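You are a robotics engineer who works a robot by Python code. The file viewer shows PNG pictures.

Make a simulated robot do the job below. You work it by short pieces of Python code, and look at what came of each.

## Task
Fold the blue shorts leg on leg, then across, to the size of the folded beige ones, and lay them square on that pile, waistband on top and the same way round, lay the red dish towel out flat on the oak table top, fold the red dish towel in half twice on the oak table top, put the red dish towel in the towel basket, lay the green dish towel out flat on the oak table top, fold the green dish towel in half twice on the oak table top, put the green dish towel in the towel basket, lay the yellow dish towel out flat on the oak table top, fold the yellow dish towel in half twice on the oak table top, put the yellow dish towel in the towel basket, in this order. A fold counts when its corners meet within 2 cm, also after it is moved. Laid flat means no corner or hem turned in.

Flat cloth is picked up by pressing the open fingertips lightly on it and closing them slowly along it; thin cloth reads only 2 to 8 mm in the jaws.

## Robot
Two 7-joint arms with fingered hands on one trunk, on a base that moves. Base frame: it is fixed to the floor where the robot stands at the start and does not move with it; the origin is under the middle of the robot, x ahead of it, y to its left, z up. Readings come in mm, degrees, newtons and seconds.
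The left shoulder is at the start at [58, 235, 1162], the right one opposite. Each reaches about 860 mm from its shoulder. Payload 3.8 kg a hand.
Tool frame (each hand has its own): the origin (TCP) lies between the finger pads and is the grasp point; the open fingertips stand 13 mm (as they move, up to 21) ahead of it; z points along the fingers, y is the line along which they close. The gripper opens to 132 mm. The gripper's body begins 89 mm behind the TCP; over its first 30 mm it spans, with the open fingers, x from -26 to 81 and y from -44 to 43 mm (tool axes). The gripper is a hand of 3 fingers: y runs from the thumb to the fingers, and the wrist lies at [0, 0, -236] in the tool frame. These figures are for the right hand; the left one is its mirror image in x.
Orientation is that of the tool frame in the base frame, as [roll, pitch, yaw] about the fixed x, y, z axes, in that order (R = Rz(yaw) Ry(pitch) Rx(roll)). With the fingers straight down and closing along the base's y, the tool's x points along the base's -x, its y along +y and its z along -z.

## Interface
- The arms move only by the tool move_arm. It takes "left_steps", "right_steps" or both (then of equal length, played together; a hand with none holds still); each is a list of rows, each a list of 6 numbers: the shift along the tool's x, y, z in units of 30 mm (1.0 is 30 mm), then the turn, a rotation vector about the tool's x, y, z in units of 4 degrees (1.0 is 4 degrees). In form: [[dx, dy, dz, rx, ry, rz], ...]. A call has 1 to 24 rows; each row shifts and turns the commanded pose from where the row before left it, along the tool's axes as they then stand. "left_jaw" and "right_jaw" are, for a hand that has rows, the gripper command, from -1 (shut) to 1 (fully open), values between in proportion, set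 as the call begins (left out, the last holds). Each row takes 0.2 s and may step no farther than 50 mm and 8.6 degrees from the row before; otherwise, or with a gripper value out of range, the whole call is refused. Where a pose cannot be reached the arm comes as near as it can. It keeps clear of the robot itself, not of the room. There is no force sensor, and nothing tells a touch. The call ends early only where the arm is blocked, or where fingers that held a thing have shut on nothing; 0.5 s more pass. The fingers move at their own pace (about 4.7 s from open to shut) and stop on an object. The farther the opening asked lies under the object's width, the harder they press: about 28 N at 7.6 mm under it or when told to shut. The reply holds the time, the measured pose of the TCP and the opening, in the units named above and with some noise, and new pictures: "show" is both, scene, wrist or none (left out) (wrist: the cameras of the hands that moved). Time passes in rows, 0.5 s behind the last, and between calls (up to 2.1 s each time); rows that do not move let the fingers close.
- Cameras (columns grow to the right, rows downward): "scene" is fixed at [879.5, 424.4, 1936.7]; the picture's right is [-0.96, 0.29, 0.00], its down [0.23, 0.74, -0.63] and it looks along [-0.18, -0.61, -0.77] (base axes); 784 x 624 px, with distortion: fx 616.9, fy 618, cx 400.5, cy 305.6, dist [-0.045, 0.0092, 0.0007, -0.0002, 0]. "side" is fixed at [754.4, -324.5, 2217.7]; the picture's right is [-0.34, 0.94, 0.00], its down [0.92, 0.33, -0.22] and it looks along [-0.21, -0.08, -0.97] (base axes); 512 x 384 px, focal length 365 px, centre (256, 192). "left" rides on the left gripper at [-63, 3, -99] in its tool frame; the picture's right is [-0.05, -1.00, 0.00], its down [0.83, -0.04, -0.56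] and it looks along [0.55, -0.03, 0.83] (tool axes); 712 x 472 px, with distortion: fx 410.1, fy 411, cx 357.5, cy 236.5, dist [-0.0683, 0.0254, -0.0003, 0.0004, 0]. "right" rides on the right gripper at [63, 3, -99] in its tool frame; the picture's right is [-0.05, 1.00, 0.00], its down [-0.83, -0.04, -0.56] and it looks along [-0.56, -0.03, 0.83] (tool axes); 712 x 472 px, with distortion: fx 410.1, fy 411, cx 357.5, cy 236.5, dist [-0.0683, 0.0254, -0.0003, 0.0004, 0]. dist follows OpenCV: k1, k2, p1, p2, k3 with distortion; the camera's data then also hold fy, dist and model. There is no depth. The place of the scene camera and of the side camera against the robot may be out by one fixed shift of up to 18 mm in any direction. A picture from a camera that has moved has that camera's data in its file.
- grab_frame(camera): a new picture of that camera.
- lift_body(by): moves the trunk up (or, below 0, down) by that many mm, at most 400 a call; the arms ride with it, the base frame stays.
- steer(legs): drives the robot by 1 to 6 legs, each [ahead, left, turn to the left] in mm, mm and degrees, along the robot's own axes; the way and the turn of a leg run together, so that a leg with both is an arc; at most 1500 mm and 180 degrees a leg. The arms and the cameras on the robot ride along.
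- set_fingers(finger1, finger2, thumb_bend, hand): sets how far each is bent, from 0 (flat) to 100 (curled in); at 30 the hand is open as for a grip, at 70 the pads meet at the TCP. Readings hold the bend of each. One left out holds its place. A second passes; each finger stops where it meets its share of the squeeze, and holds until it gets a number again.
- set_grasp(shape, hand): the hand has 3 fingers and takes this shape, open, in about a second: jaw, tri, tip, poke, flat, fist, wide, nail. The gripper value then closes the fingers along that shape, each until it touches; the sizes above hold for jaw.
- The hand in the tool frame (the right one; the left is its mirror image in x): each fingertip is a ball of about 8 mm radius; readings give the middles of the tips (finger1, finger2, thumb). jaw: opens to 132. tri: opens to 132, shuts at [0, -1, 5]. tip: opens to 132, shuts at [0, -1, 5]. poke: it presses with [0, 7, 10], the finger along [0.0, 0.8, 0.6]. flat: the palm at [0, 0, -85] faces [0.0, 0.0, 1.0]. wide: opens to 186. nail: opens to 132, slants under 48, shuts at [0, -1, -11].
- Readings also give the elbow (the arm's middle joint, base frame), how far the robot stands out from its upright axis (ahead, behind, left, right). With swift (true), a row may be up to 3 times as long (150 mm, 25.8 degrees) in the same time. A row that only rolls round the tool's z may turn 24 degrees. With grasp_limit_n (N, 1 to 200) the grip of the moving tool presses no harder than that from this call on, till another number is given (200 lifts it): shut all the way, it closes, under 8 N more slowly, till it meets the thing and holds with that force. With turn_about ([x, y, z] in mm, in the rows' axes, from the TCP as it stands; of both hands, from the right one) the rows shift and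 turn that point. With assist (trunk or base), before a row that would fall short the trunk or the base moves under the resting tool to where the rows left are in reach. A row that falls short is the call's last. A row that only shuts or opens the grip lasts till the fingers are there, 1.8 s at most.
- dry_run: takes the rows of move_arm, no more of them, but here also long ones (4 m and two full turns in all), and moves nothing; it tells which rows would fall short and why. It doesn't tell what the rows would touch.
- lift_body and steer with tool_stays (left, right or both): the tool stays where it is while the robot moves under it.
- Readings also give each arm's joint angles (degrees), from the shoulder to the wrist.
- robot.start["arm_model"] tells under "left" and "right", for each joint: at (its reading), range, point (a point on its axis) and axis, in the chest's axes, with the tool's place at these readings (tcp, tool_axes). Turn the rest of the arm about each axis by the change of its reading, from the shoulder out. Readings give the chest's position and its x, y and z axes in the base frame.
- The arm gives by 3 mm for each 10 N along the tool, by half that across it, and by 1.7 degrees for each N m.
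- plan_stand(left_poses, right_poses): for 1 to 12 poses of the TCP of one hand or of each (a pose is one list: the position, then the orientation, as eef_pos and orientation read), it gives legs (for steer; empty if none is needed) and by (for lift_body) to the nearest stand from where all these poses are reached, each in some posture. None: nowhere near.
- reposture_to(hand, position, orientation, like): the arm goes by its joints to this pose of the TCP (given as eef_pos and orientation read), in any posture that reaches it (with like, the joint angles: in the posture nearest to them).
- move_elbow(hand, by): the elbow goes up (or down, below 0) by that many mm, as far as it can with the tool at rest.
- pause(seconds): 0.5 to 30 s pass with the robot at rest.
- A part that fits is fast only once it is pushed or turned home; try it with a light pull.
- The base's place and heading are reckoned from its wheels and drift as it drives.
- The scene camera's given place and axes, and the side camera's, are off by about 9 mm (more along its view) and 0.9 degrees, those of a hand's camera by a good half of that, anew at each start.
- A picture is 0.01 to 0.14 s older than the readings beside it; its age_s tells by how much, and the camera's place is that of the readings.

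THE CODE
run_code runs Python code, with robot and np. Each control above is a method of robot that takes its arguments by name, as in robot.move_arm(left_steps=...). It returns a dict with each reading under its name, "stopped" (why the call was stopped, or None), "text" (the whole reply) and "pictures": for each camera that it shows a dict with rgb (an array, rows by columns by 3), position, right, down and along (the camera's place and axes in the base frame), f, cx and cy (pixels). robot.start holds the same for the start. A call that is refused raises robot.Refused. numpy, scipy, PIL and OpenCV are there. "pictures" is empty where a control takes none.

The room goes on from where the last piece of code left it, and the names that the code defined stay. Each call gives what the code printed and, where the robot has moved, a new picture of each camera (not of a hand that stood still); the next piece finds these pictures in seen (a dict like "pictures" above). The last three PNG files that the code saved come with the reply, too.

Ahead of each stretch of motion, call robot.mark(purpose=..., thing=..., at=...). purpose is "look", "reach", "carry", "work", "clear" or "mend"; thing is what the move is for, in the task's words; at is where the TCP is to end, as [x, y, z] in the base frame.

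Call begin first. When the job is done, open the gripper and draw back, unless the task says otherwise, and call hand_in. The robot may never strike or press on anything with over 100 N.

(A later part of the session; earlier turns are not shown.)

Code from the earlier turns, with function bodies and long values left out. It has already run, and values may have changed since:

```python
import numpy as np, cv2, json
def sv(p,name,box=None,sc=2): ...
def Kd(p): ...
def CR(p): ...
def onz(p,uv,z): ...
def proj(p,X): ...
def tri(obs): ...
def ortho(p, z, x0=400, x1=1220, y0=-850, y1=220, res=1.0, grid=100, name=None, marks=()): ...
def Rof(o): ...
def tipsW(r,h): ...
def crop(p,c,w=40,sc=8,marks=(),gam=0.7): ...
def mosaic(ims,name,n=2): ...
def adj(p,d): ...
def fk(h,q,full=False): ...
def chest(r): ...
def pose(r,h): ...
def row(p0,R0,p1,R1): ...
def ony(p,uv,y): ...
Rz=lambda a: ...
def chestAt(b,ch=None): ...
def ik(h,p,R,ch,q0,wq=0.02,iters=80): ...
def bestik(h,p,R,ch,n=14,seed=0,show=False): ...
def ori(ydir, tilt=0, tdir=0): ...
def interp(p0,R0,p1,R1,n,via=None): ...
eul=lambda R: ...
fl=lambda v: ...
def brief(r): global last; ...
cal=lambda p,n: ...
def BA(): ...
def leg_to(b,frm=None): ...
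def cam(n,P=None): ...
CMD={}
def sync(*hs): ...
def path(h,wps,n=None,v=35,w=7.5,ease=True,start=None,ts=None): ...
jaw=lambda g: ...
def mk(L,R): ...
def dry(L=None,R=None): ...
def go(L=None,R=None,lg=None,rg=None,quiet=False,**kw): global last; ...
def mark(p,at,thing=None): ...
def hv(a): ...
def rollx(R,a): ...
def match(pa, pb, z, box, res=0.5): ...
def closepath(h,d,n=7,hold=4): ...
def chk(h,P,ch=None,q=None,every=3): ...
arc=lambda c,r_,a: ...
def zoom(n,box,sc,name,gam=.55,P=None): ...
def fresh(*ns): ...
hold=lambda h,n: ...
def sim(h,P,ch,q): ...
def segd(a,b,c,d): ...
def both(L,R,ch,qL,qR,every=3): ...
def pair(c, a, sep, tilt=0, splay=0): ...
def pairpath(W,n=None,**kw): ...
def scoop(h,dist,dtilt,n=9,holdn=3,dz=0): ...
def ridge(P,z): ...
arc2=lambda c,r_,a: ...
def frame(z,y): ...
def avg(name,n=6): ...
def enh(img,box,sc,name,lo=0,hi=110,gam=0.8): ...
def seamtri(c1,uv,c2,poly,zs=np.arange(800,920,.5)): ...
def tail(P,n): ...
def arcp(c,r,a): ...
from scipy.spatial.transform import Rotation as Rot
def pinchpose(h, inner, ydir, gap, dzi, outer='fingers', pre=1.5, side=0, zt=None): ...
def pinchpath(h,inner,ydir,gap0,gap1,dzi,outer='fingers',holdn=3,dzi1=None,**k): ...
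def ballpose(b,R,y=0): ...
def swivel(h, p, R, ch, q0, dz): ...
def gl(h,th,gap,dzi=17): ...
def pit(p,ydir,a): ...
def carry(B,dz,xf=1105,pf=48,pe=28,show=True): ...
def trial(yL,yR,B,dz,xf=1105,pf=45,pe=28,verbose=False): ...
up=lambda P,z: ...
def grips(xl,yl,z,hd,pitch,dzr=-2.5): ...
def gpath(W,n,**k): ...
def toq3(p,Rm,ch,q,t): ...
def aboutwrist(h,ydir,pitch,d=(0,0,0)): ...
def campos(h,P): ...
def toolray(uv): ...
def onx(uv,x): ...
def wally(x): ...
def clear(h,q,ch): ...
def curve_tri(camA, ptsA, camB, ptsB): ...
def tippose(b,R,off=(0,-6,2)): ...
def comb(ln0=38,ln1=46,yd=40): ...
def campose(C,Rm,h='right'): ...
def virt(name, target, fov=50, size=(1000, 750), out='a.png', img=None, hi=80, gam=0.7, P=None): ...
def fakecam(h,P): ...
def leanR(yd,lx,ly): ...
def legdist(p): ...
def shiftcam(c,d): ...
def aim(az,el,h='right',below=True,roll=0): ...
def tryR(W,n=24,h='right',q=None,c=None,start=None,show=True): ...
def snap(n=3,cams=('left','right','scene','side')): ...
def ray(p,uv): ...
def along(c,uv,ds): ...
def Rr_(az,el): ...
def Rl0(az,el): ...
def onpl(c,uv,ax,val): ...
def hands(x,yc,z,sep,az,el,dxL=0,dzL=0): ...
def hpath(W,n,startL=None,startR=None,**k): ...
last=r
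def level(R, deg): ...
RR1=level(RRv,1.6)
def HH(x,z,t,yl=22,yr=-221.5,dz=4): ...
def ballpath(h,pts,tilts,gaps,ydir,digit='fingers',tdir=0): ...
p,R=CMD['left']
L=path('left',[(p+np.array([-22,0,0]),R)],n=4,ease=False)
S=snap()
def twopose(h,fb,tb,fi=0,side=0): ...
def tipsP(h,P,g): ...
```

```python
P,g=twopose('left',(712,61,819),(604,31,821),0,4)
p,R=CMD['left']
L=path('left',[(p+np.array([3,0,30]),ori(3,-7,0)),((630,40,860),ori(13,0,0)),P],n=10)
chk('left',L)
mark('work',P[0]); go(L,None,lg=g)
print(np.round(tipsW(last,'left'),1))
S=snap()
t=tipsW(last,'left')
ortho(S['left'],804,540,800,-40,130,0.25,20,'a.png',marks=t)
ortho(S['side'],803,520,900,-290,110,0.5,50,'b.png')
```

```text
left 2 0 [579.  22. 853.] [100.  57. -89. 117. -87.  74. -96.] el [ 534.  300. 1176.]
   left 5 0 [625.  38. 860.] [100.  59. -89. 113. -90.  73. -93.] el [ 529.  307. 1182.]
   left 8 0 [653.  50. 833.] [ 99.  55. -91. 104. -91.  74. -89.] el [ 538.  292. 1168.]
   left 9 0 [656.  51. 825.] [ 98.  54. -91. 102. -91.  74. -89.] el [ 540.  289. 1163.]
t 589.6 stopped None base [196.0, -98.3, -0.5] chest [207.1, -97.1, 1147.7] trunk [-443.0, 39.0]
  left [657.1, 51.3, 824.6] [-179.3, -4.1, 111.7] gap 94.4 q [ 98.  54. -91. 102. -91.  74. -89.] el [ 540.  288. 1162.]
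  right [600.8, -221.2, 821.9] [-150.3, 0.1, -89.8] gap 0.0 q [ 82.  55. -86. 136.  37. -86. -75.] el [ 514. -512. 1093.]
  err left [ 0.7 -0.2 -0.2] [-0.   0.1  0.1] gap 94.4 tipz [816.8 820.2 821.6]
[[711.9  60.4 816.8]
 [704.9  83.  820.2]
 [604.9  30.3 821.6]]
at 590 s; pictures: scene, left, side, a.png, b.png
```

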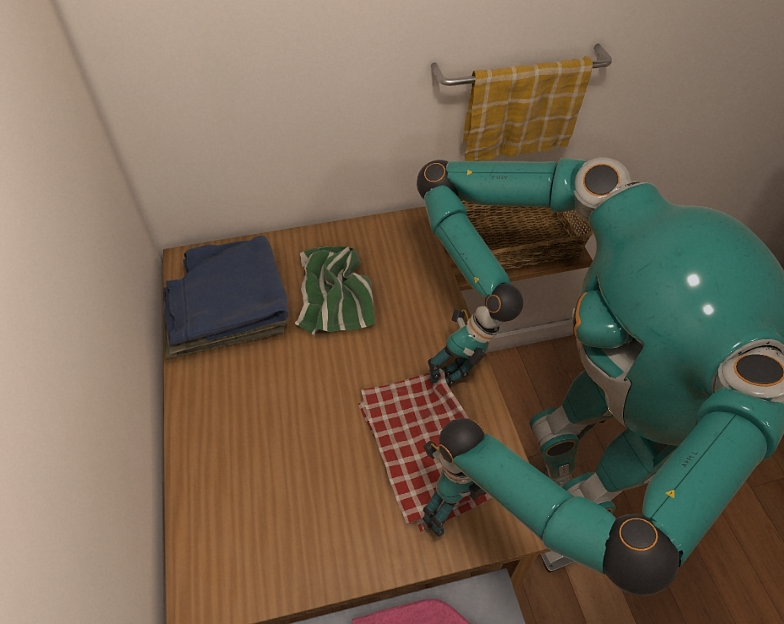

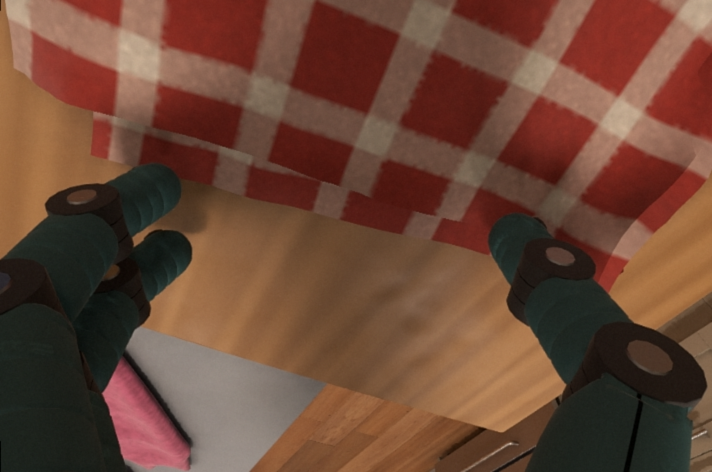

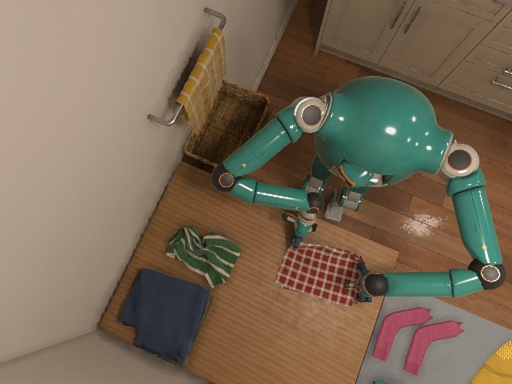

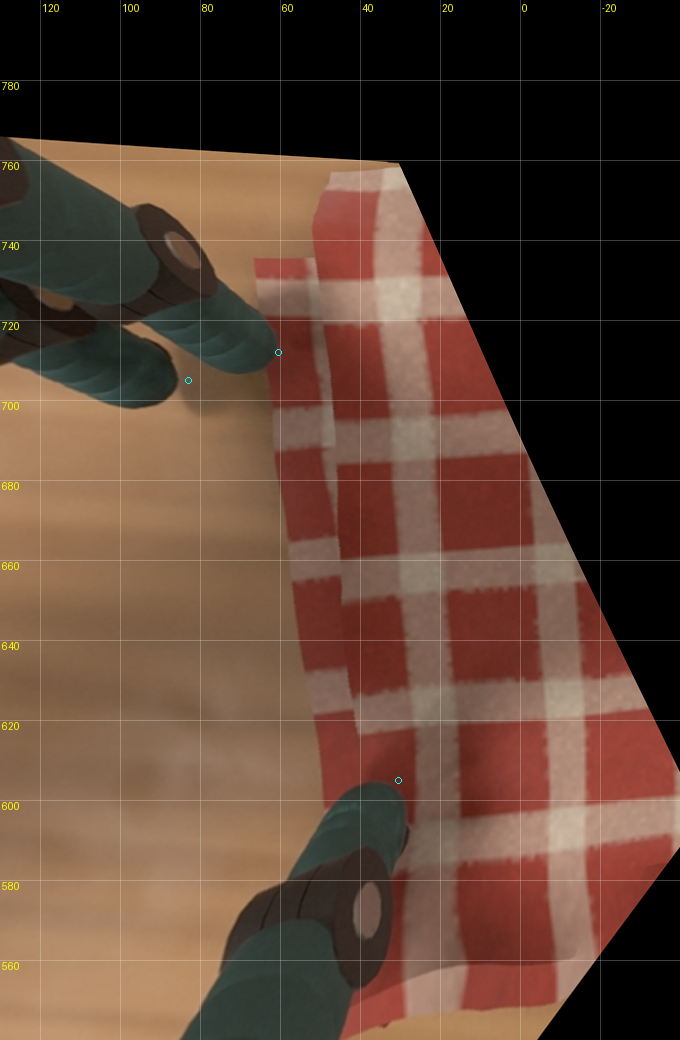

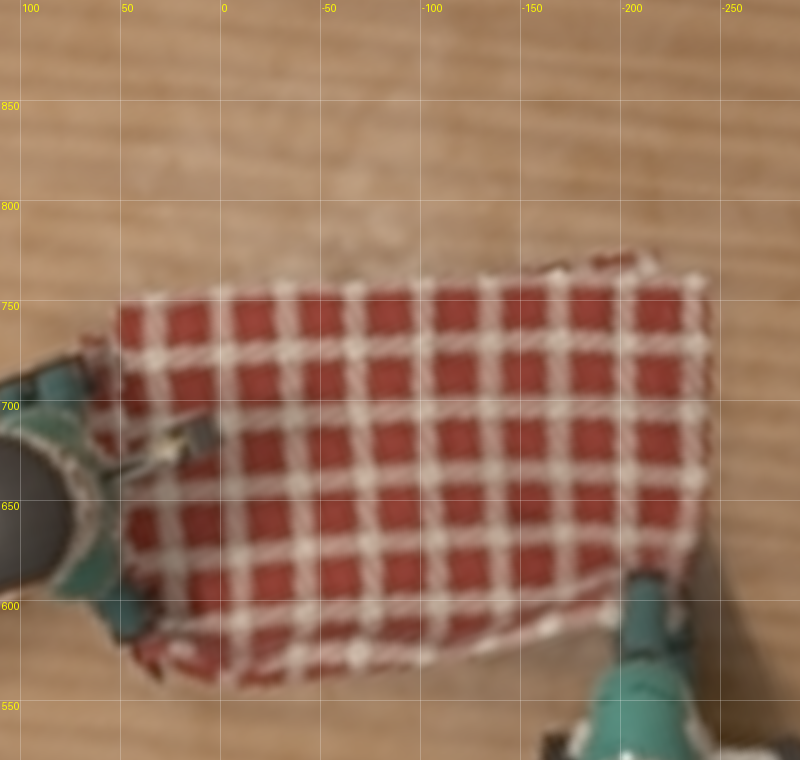

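```python
P0,g0=twopose('left',(711,58.5,810.3),(603,28.5,811),0,4)
P1,g1=twopose('left',(711,58.5,810.3),(579,27,811),0,4)
print(g0,g1)
mark('work',P1[0])
go(path('left',[P0],n=2),None,quiet=True)
L=path('left',[P1],n=4,ease=False)
go(tail(L,1),None,lg=g1)
print(np.round(tipsW(last,'left'),1))
S=snap()
t=tipsW(last,'left')
ortho(S['left'],804,520,800,-40,130,0.3,20,'a.png',marks=t)
ortho(S['scene'],803,520,900,-290,110,0.5,50,'b.png')
```

```text
94.9472520971244 118.6766991755606
  err left [ 1.  -0.3  1.3] [ 0.  -0.1  0.1] gap 94.4 tipz [810.6 813.3 812.9]
t 591.8 stopped None base [196.0, -98.3, -0.5] chest [207.6, -97.1, 1146.4] trunk [-443.0, 39.0]
  left [644.4, 47.9, 816.8] [179.9, -4.0, 108.4] gap 118.6 q [ 99.  54. -93. 106. -93.  73. -88.] el [ 541.  288. 1162.]
  right [600.7, -221.3, 822.0] [-150.3, 0.1, -89.8] gap 0.0 q [ 83.  55. -86. 136.  37. -86. -75.] el [ 514. -513. 1092.]
  err left [ 0.7 -0.4  1.3] [ 0.  -0.  -0.1] gap 118.6 tipz [809.8 811.  812.2]
[[708.9  56.7 809.8]
 [699.3  79.2 811. ]
 [582.1  27.4 812.2]]
at 592 s; pictures: scene, left, side, a.png, b.png
```

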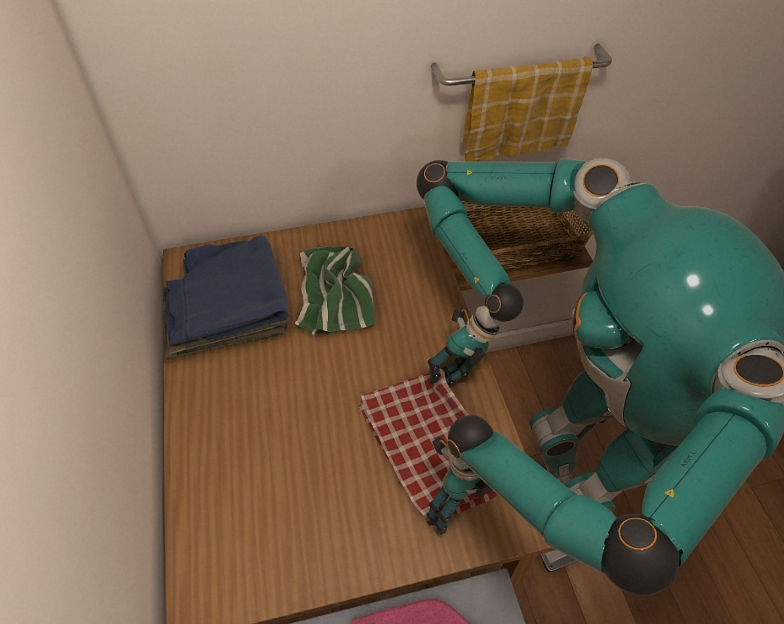

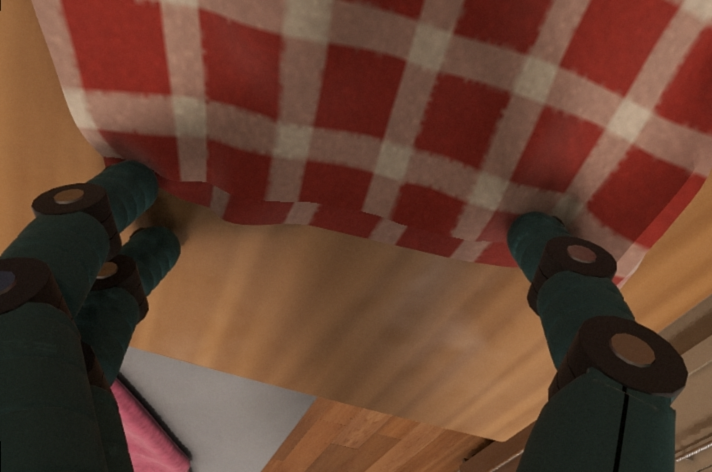

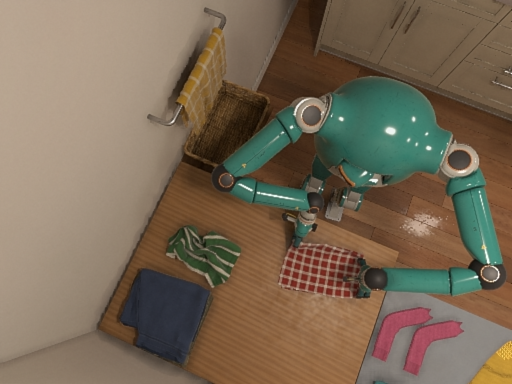

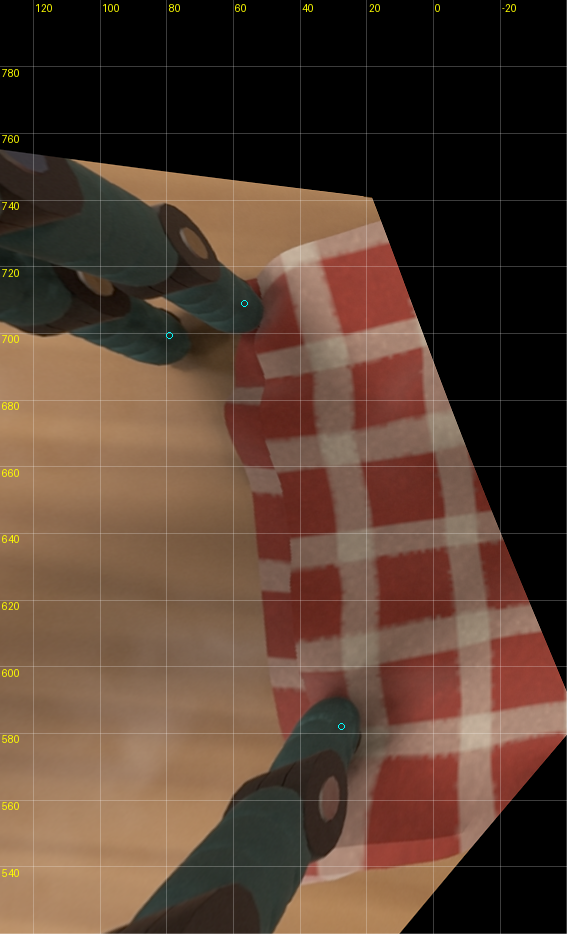

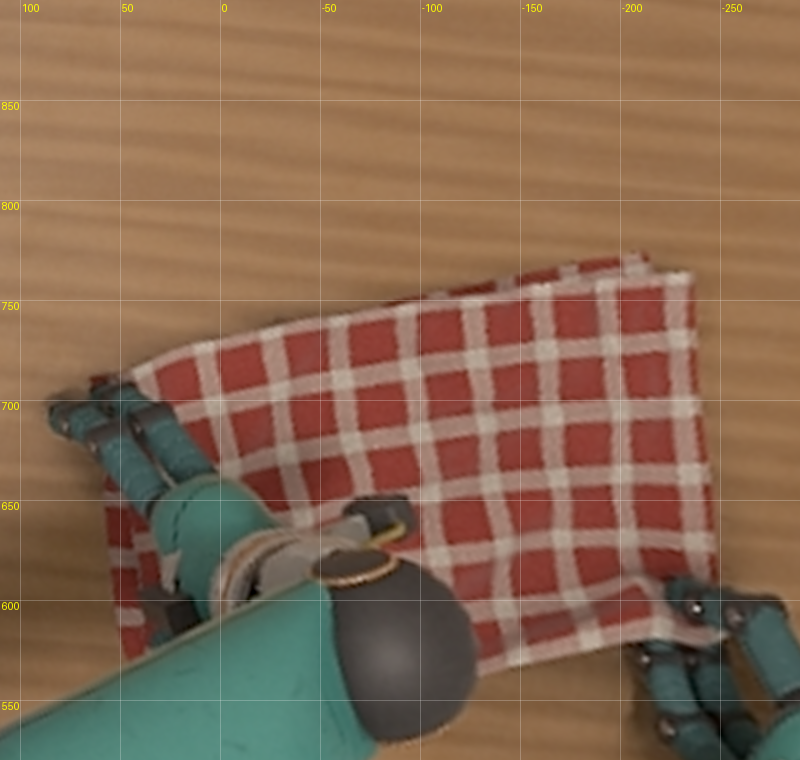

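```python
p,R=CMD['left']
L=path('left',[(p+np.array([0,0,25]),R),((650,40,900),ori(15,12,0))],n=6)
mark('clear',L[-1][0]); go(L,None)
S=snap()
ortho(S['left'],804,500,820,-100,130,0.35,20,'a.png')
ortho(S['scene'],803,500,850,-290,110,0.5,50,'b.png')
ortho(S['side'],803,500,850,-290,110,0.5,50,'c.png')
```

```text
t 592.8 stopped stopped in row 3 (left hand): the held thing left the tool; the commanded pose is now the measured one base [196.0, -98.3, -0.5] chest [207.5, -97.0, 1146.3] trunk [-442.0, 40.0]
  left [644.4, 47.7, 851.7] [178.1, -2.7, 108.0] gap 114.3 q [102.  57. -91. 110. -92.  74. -88.] el [ 535.  298. 1182.]
  right [600.6, -221.1, 822.2] [-150.2, 0.1, -89.8] gap 0.0 q [ 83.  55. -86. 136.  37. -86. -75.] el [ 514. -513. 1092.]
  err left [ -5.6   7.7 -48.3] [ 2.8 10.9  3.3] gap 114.3 tipz [848.9 849.4 844.9]
STOPPED stopped in row 3 (left hand): the held thing left the tool; the commanded pose is now the measured one t: 592.8
left_eef_pos: [644.4, 47.7, 851.7]
left_orientation: [178.1, -2.7, 108.0]
left_finger_gap: 114.3
left_shape: jaw
left_bend: [34.0, 34.0, 36.0]
left_fingertips: [[-12.0, 67.2, 4.5], [11.7, 66.8, 5.1], [0.4, -68.3, 4.6]]
left_joint angles: [101.5, 57.2, -91.0, 109.5, -92.0, 74.4, -87.5]
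left_elbow: [535.0, 297.9, 1182.0]
right_eef_pos: [600.6, -221.1, 822.2]
right_orientation: [-150.2, 0.1, -89.8]
right_finger_gap: 0.0
right_shape: jaw
right_bend: [71.0, 71.0, 70.0]
right_fingertips: [[12.5, 5.5, 5.8], [-12.0, 6.7, 6.1], [-0.4, -8.2, 5.1]]
right_joint angles: [82.7, 55.0, -86.0, 136.2,
at 593 s; pictures: scene, left, side, a.png, b.png, c.png
```

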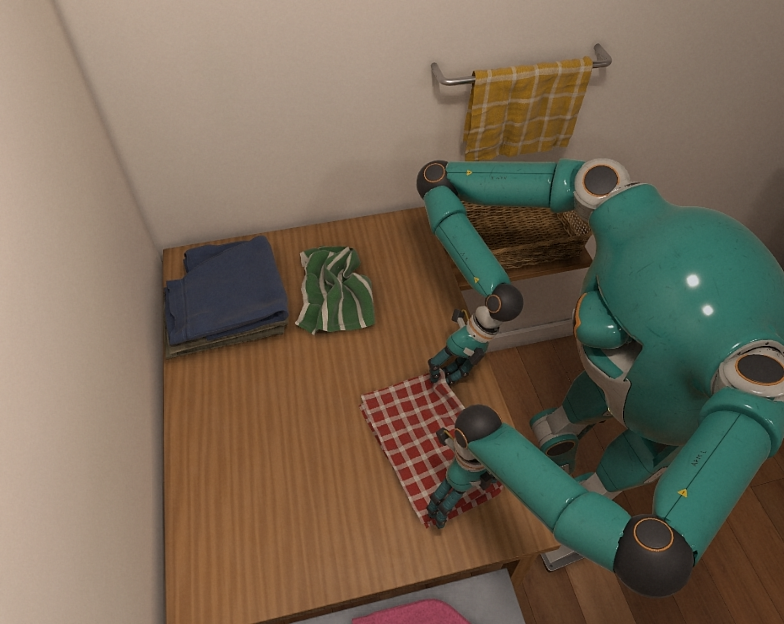

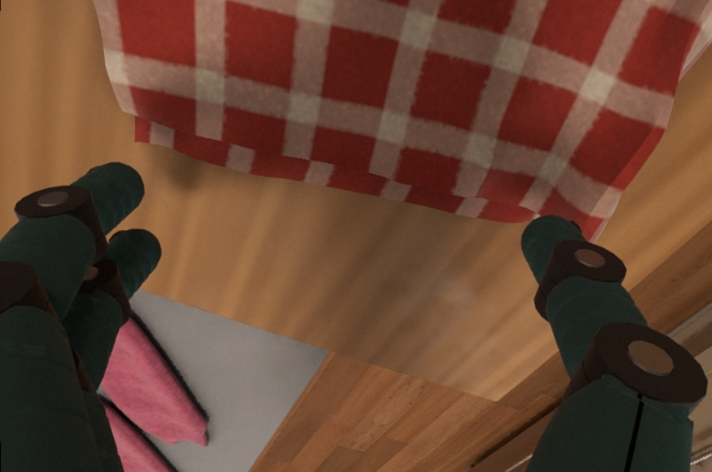

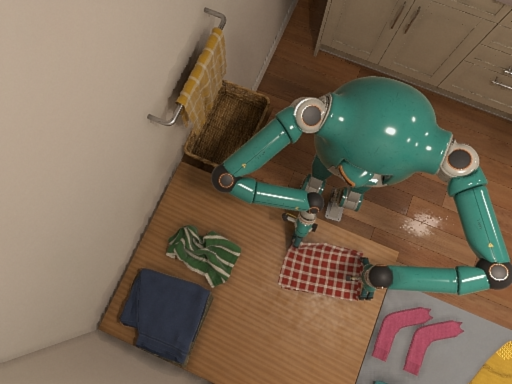

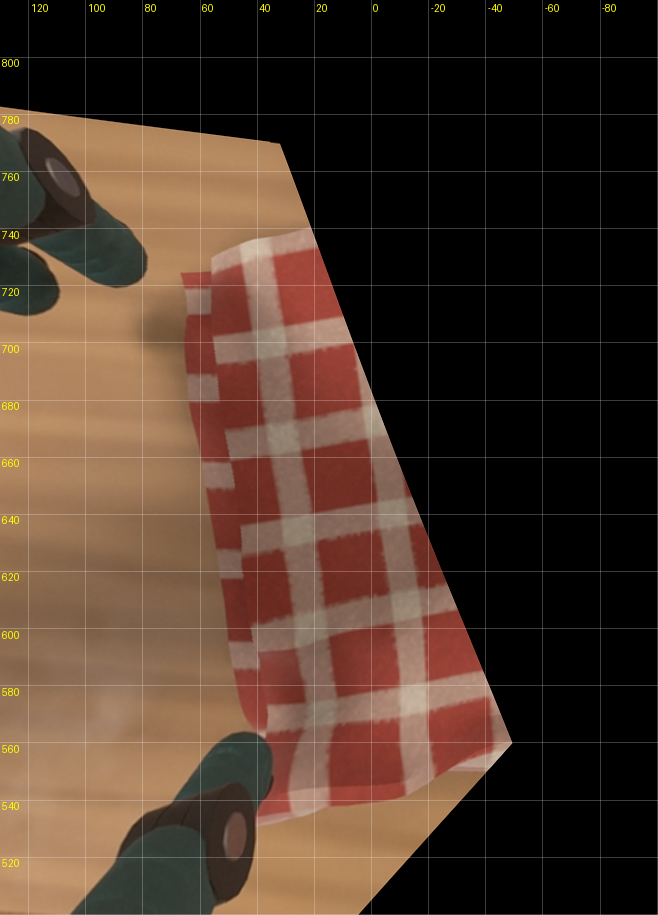

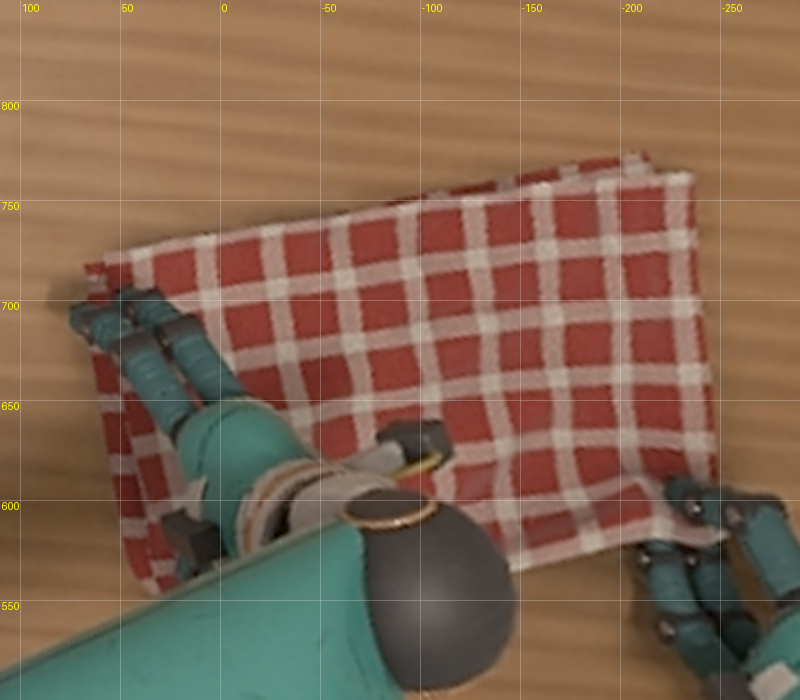

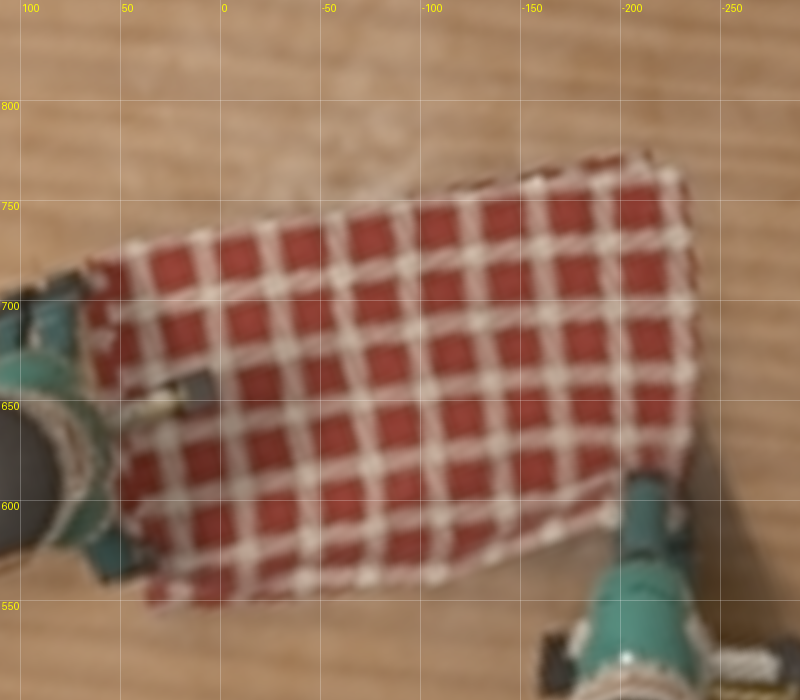

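```python
ch=chest(last); qL=np.array(last['left_joint angles']); qR=np.array(last['right_joint angles'])
Pt=ballpath('left',[(742,-231,826)],[18],[34],0,'thumb')[0]
L=path('left',[((690,-40,885),ori(10,8,0)),((750,-190,872),ori(2,16,0)),Pt],n=15)
both(L,[CMD['right']]*15,ch,qL,qR,4)
if dry(L):
    mark('reach',Pt[0]); go(L,None,lg=34)
S=snap()
t=tipsW(last,'left');print(t)
ortho(S['left'],804,640,820,-290,-130,0.2,10,'a.png',marks=t)
ortho(S['scene'],803,500,850,-290,110,0.5,50,'b.png')
```

```text
0 L 0 [650.  38. 857.] [102.  56. -91. 109. -92.  75. -88.] R 0 [ 601. -221.  822.] [ 83.  55. -86. 136.  37. -86. -75.] elR [ 514. -512. 1092.] d 299
4 L 0 [690. -39. 885.] [106.  46. -88. 101. -94.  74. -91.] R 0 [ 601. -221.  822.] [ 83.  55. -86. 136.  37. -86. -75.] elR [ 514. -512. 1092.] d 260
8 L 0 [ 726. -126.  881.] [109.  30. -88.  84. -96.  74. -95.] R 0 [ 601. -221.  822.] [ 83.  55. -86. 136.  37. -86. -75.] elR [ 514. -512. 1092.] d 226
12 L 0 [ 756. -206.  864.] [ 109.   14.  -89.   64.  -99.   72. -103.] R 0 [ 601. -221.  822.] [ 83.  55. -86. 136.  37. -86. -75.] elR [ 514. -512. 1092.] d 206
14 L 0 [ 764. -231.  838.] [ 108.    7.  -90.   54. -100.   69. -106.] R 0 [ 601. -221.  822.] [ 83.  55. -86. 136.  37. -86. -75.] elR [ 514. -512. 1092.] d 187
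every row is in reach
t 596.3 stopped None base [196.0, -98.3, -0.5] chest [207.8, -97.0, 1146.3] trunk [-442.0, 40.0]
  left [764.2, -231.8, 837.4] [162.2, 0.1, 90.1] gap 35.9 q [ 107.    7.  -89.   53. -101.   70. -106.] el [ 557.   26. 1133.]
  right [600.8, -221.1, 821.9] [-150.3, 0.1, -89.8] gap 0.0 q [ 83.  55. -86. 136.  37. -86. -75.] el [ 514. -513. 1092.]
  err left [-0.2 -0.8 -0.6] [-0.1  0.2  0.1] gap 35.9 tipz [840.  840.2 825.6]
[[ 790.  -244.   840. ]
 [ 789.7 -220.7  840.2]
 [ 740.3 -231.9  825.6]]
at 596 s; pictures: scene, left, side, a.png, b.png
```

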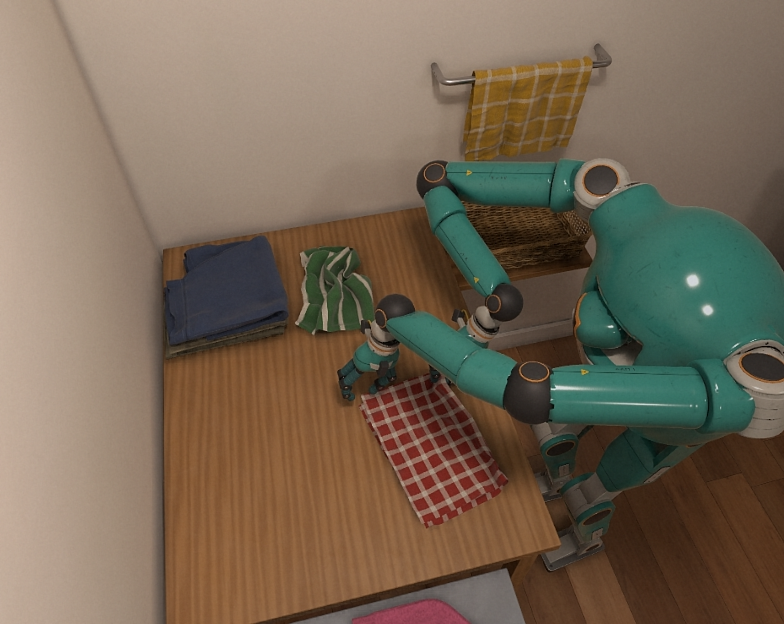

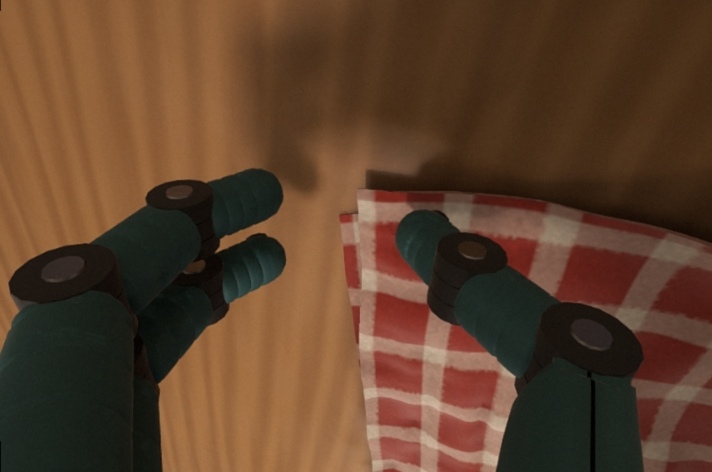

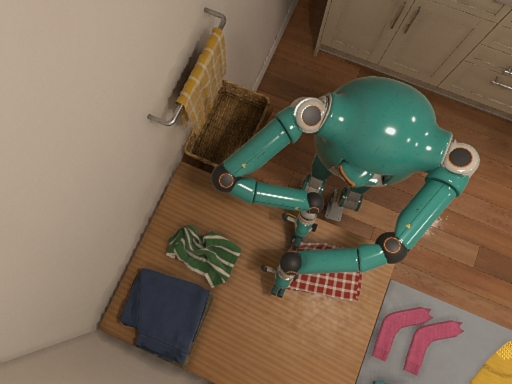

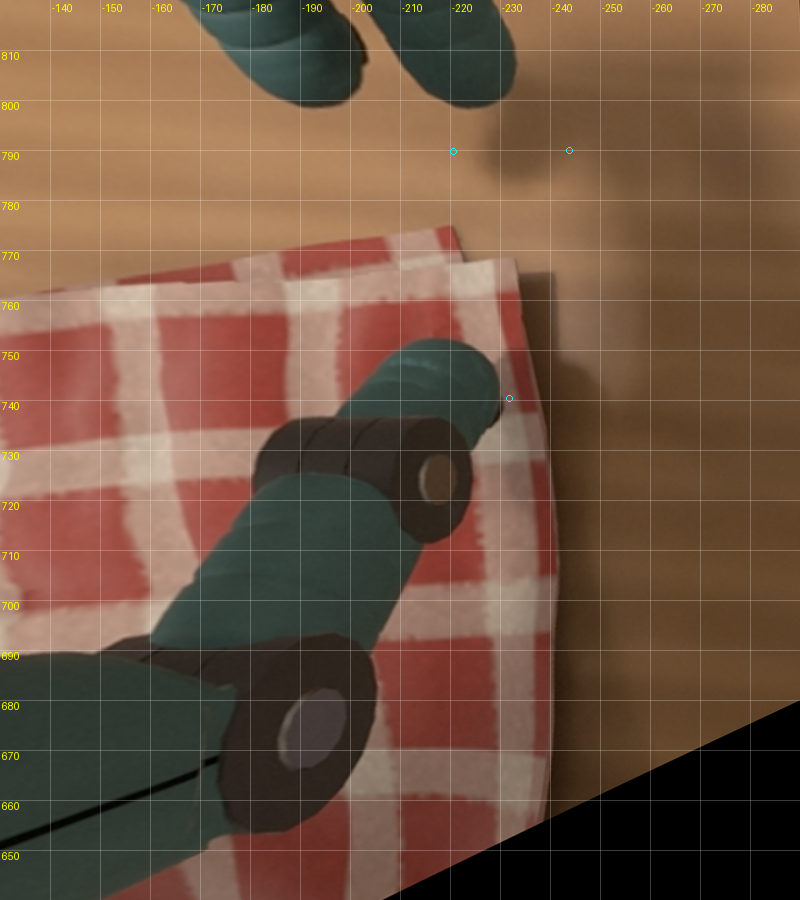

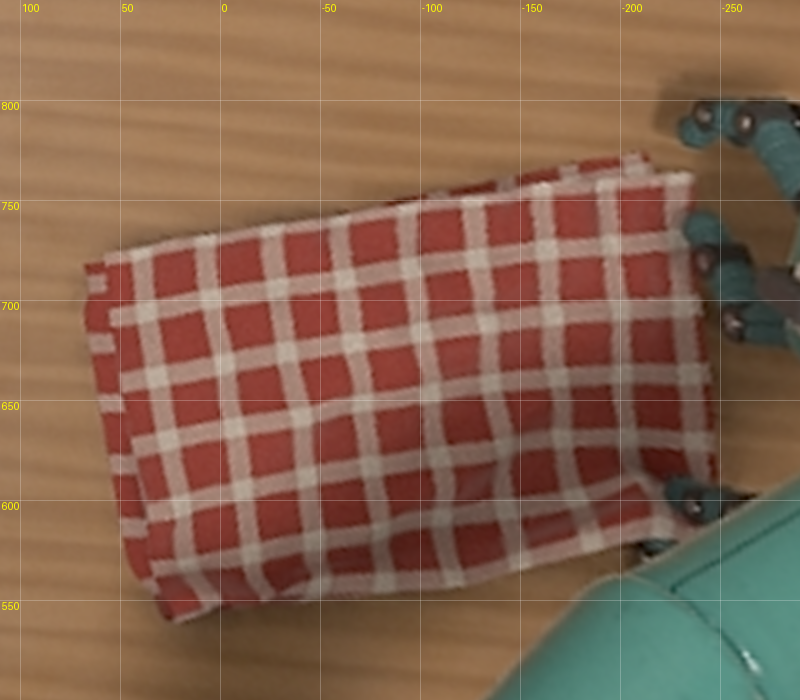

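```python
A_=ballpath('left',[(747,-234.5,809.5)],[18],[34],0,'thumb')[0]
B_=ballpath('left',[(760,-224,809.5)],[18],[34],0,'thumb')[0]
L=path('left',[A_],n=3,ease=False)+[A_]+path('left',[B_],n=4,ease=False,start=A_)
mark('work',B_[0]); go(L,None)
S=snap()
t=tipsW(last,'left');print(t)
ortho(S['left'],804,640,820,-290,-130,0.2,10,'a.png',marks=t)
ortho(S['scene'],803,500,850,-290,110,0.5,50,'b.png')
```

```text
t 598.4 stopped None base [196.0, -98.3, -0.5] chest [207.4, -97.1, 1146.3] trunk [-442.0, 40.0]
  left [781.7, -225.2, 823.0] [162.3, 0.3, 90.2] gap 34.3 q [ 105.    5.  -89.   47. -101.   68. -111.] el [ 553.   20. 1120.]
  right [600.5, -221.2, 821.8] [-150.3, 0.1, -89.8] gap 0.0 q [ 83.  55. -86. 136.  37. -86. -75.] el [ 514. -513. 1092.]
  err left [-0.7 -1.2  1.5] [-0.3  0.3  0.2] gap 34.3 tipz [825.6 825.7 811.3]
[[ 807.5 -237.3  825.6]
 [ 807.2 -214.   825.7]
 [ 757.7 -225.3  811.3]]
at 598 s; pictures: scene, left, side, a.png, b.png
```

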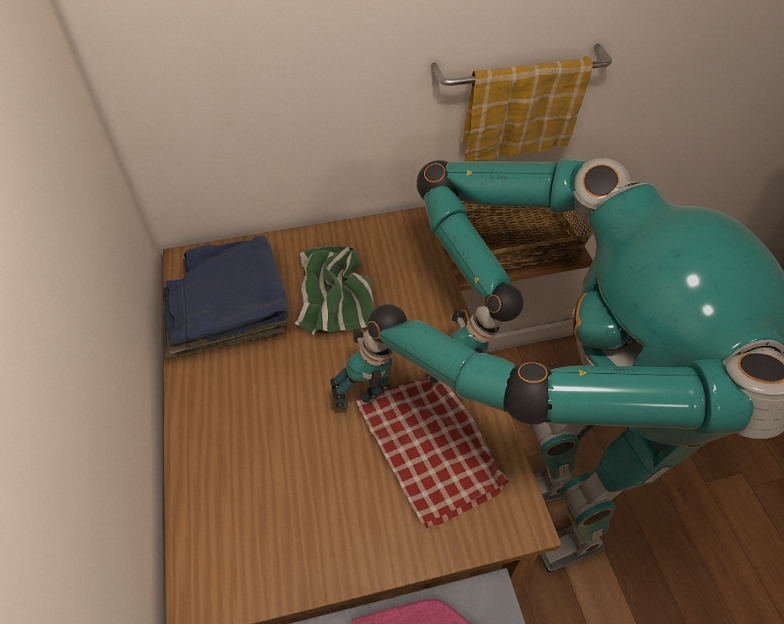

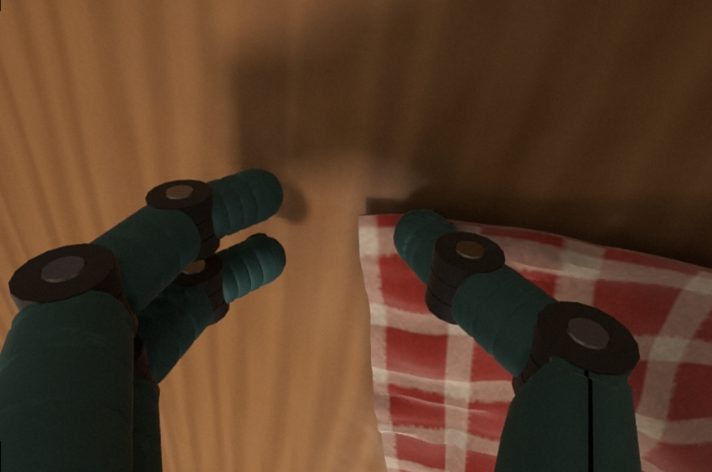

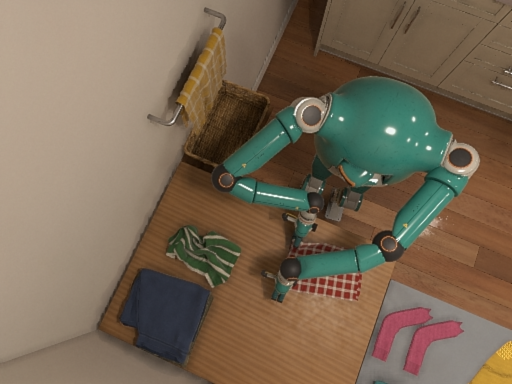

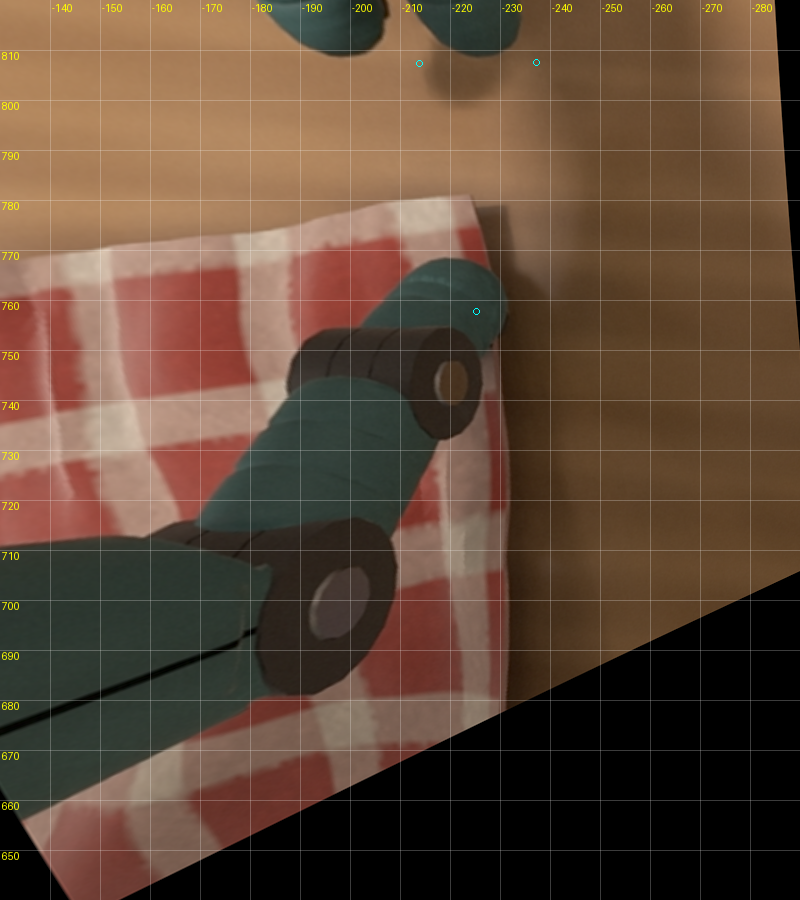

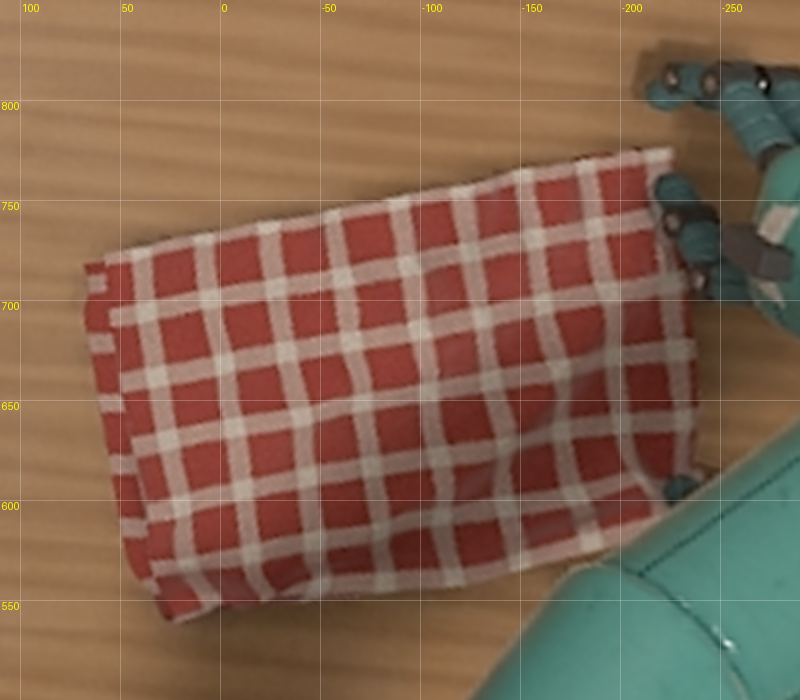

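```python
ch=chest(last); qL=np.array(last['left_joint angles']); qR=np.array(last['right_joint angles'])
tt=[23,15.5,8,2,0,0,0,0,0]; gg=[3,8.5,14,20,22,22,22,22,22]
pts=[(611,-221,820.5),(612,-221,819),(612,-221,817),(610,-221,815),(600,-222,814),(587,-224,813.5),(574,-226,813),(561,-228,813),(552,-229,816)]
R=ballpath('right',pts,tt,gg,180,'thumb')
for P_,g in zip(R,gg): print(np.round(tipsP('right',P_,g)[[0,2]],1).tolist())
R+=path('right',[((530,-232,850),RR1),((545,-230,895),RR1)],n=5,start=R[-1])
pl,Rl=CMD['left']
L=hold('left',9)+path('left',[(pl+np.array([0,0,25]),Rl),((785,-190,895),ori(0,10,0))],n=5)
both(L,R,ch,qL,qR,4)
if dry(L,R):
    mark('clear',R[-1][0]); go(L,R,rg=22)
S=snap()
ortho(S['scene'],803,480,850,-290,110,0.5,50,'a.png')
ortho(S['side'],803,480,850,-290,110,0.5,50,'b.png')
```

```text
[[593.9, -233.0, 812.9], [611.7, -221.0, 820.9]]
[[588.7, -233.0, 812.2], [612.7, -221.0, 819.3]]
[[582.6, -233.0, 812.6], [612.7, -221.0, 817.2]]
[[574.3, -233.0, 813.5], [610.7, -221.0, 815.1]]
[[562.2, -234.0, 813.7], [600.8, -222.0, 814.1]]
[[549.2, -236.0, 813.2], [587.8, -224.0, 813.6]]
[[536.2, -238.0, 812.7], [574.8, -226.0, 813.1]]
[[523.2, -240.0, 812.7], [561.8, -228.0, 813.1]]
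[[514.2, -241.0, 815.7], [552.8, -229.0, 816.1]]
0 L 0 [ 782. -224.  822.] [ 105.    5.  -90.   47. -101.   68. -111.] R 0 [ 600. -221.  821.] [ 85.  56. -84. 133.  47. -83. -79.] elR [ 516. -513. 1103.] d 169
4 L 0 [ 782. -224.  822.] [ 105.    5.  -90.   47. -101.   68. -111.] R 0 [ 581. -222.  818.] [ 87.  56. -80. 120.  78. -79. -96.] elR [ 521. -508. 1117.] d 108
8 L 0 [ 782. -224.  822.] [ 105.    5.  -90.   47. -101.   68. -111.] R 0 [ 533. -229.  820.] [ 86.  58. -81. 130.  75. -80. -89.] elR [ 512. -521. 1117.] d 152
12 L 0 [ 784. -200.  887.] [ 110.   11.  -84.   48.  -93.   77. -119.] R 0 [ 540. -231.  886.] [ 93.  62. -75. 130.  88. -84. -91.] elR [ 511. -526. 1157.] d 173
13 L 0 [ 785. -190.  895.] [ 110.   12.  -83.   48.  -91.   78. -120.] R 0 [ 545. -230.  895.] [ 94.  62. -74. 129.  89. -84. -92.] elR [ 512. -525. 1162.] d 178
every row is in reach
t 602.2 stopped None base [196.0, -98.3, -0.5] chest [207.9, -97.0, 1146.3] trunk [-442.0, 40.0]
  left [785.6, -190.4, 894.6] [170.0, 0.0, 90.1] gap 35.5 q [ 110.   12.  -83.   48.  -91.   78. -120.] el [ 565.   47. 1159.]
  right [545.2, -230.2, 895.1] [178.5, 0.2, -90.0] gap 23.4 q [ 92.  62. -73. 130.  89. -85. -92.] el [ 512. -526. 1157.]
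  err left [ 0.6 -0.4 -0.4] [ 0.  -0.   0.1] gap 35.5 tipz [893.7 894.  886.2]
  err right [ 0.2 -0.2  0.1] [ 0.2 -0.1 -0. ] gap 23.4 tipz [890.5 890.9 890.3]
at 602 s; pictures: scene, right, left, side, a.png, b.png
```

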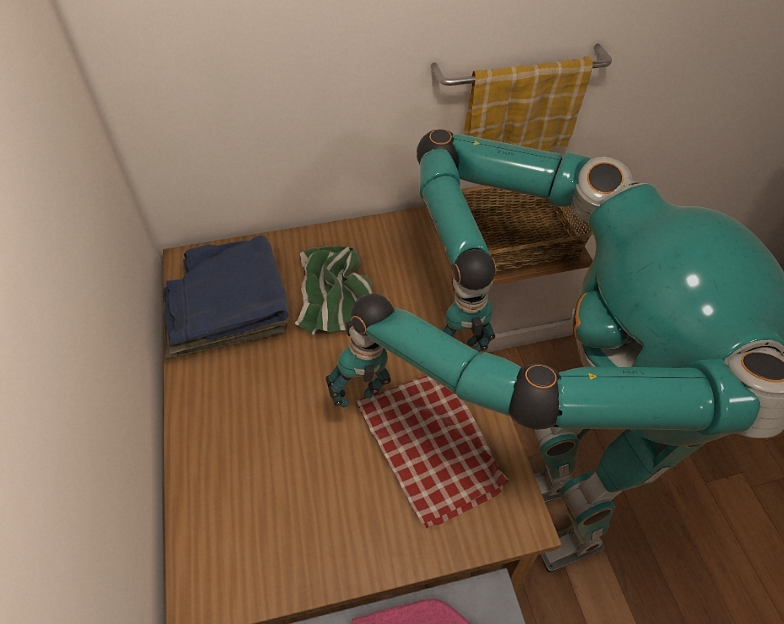

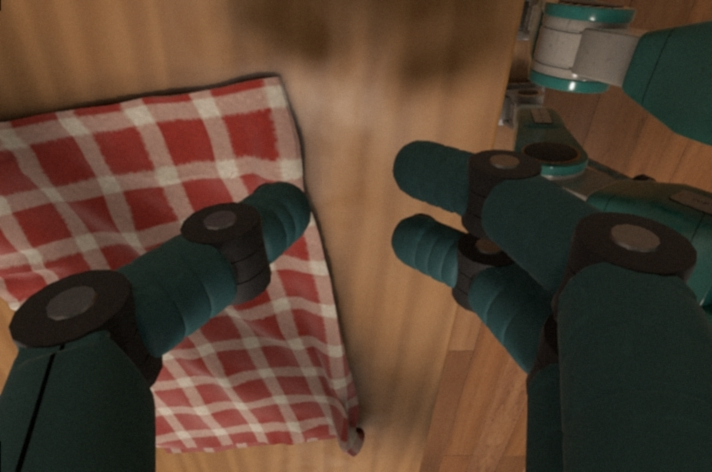

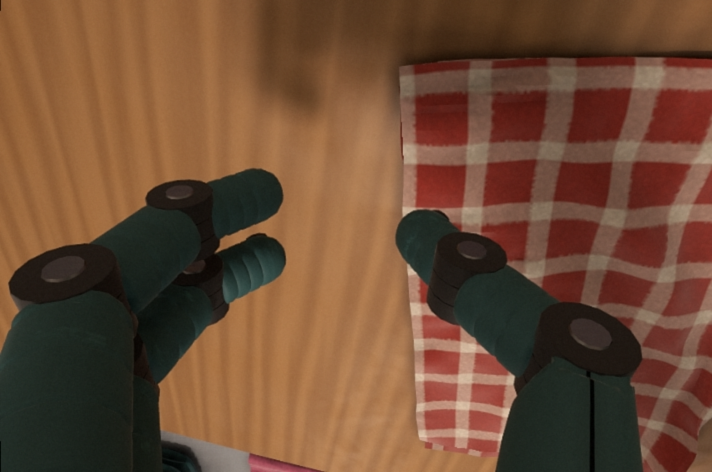

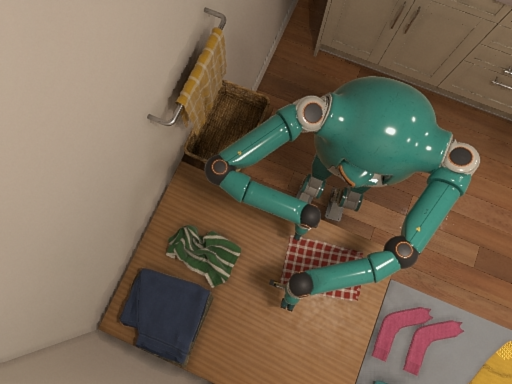

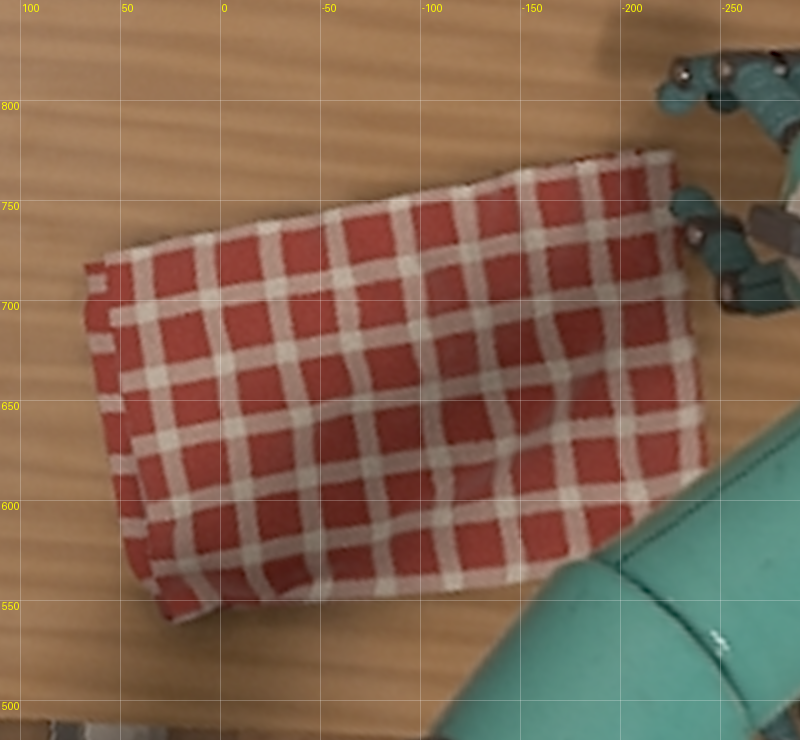

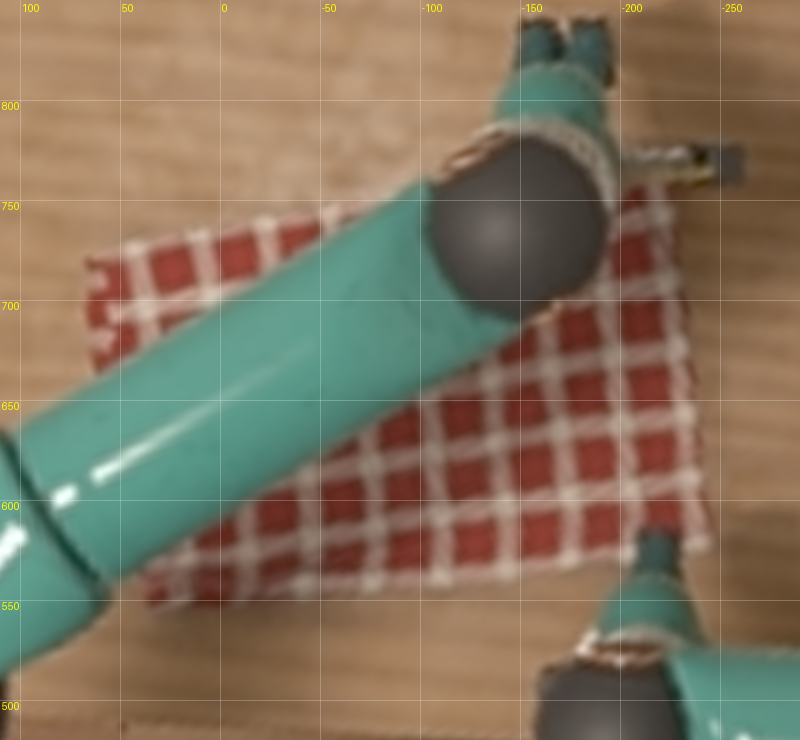

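```python
mark('reach',(735,-80,840))
r=robot.set_grasp(shape='tip',hand='left'); last=r; brief(r)
print(r['left_fingertips'],r['left_bend'],r['left_shape'],r['left_finger_gap'])
```

```text
t 603.1 stopped None base [196.0, -98.3, -0.5] chest [207.9, -97.0, 1146.3] trunk [-442.0, 40.0]
  left [785.5, -190.5, 894.5] [170.0, 0.0, 90.1] gap 124.8 q [ 110.   12.  -83.   48.  -91.   78. -120.] el [ 565.   47. 1159.]
  right [545.1, -230.3, 895.0] [178.5, 0.2, -90.0] gap 23.4 q [ 92.  62. -73. 130.  89. -85. -92.] el [ 512. -526. 1157.]
[[-12.3, 73.0, 5.9], [12.1, 72.4, 6.5], [0.1, -73.6, 5.1]] [31.0, 31.0, 33.0] tip 124.8
at 603 s; pictures: scene, left, side
```

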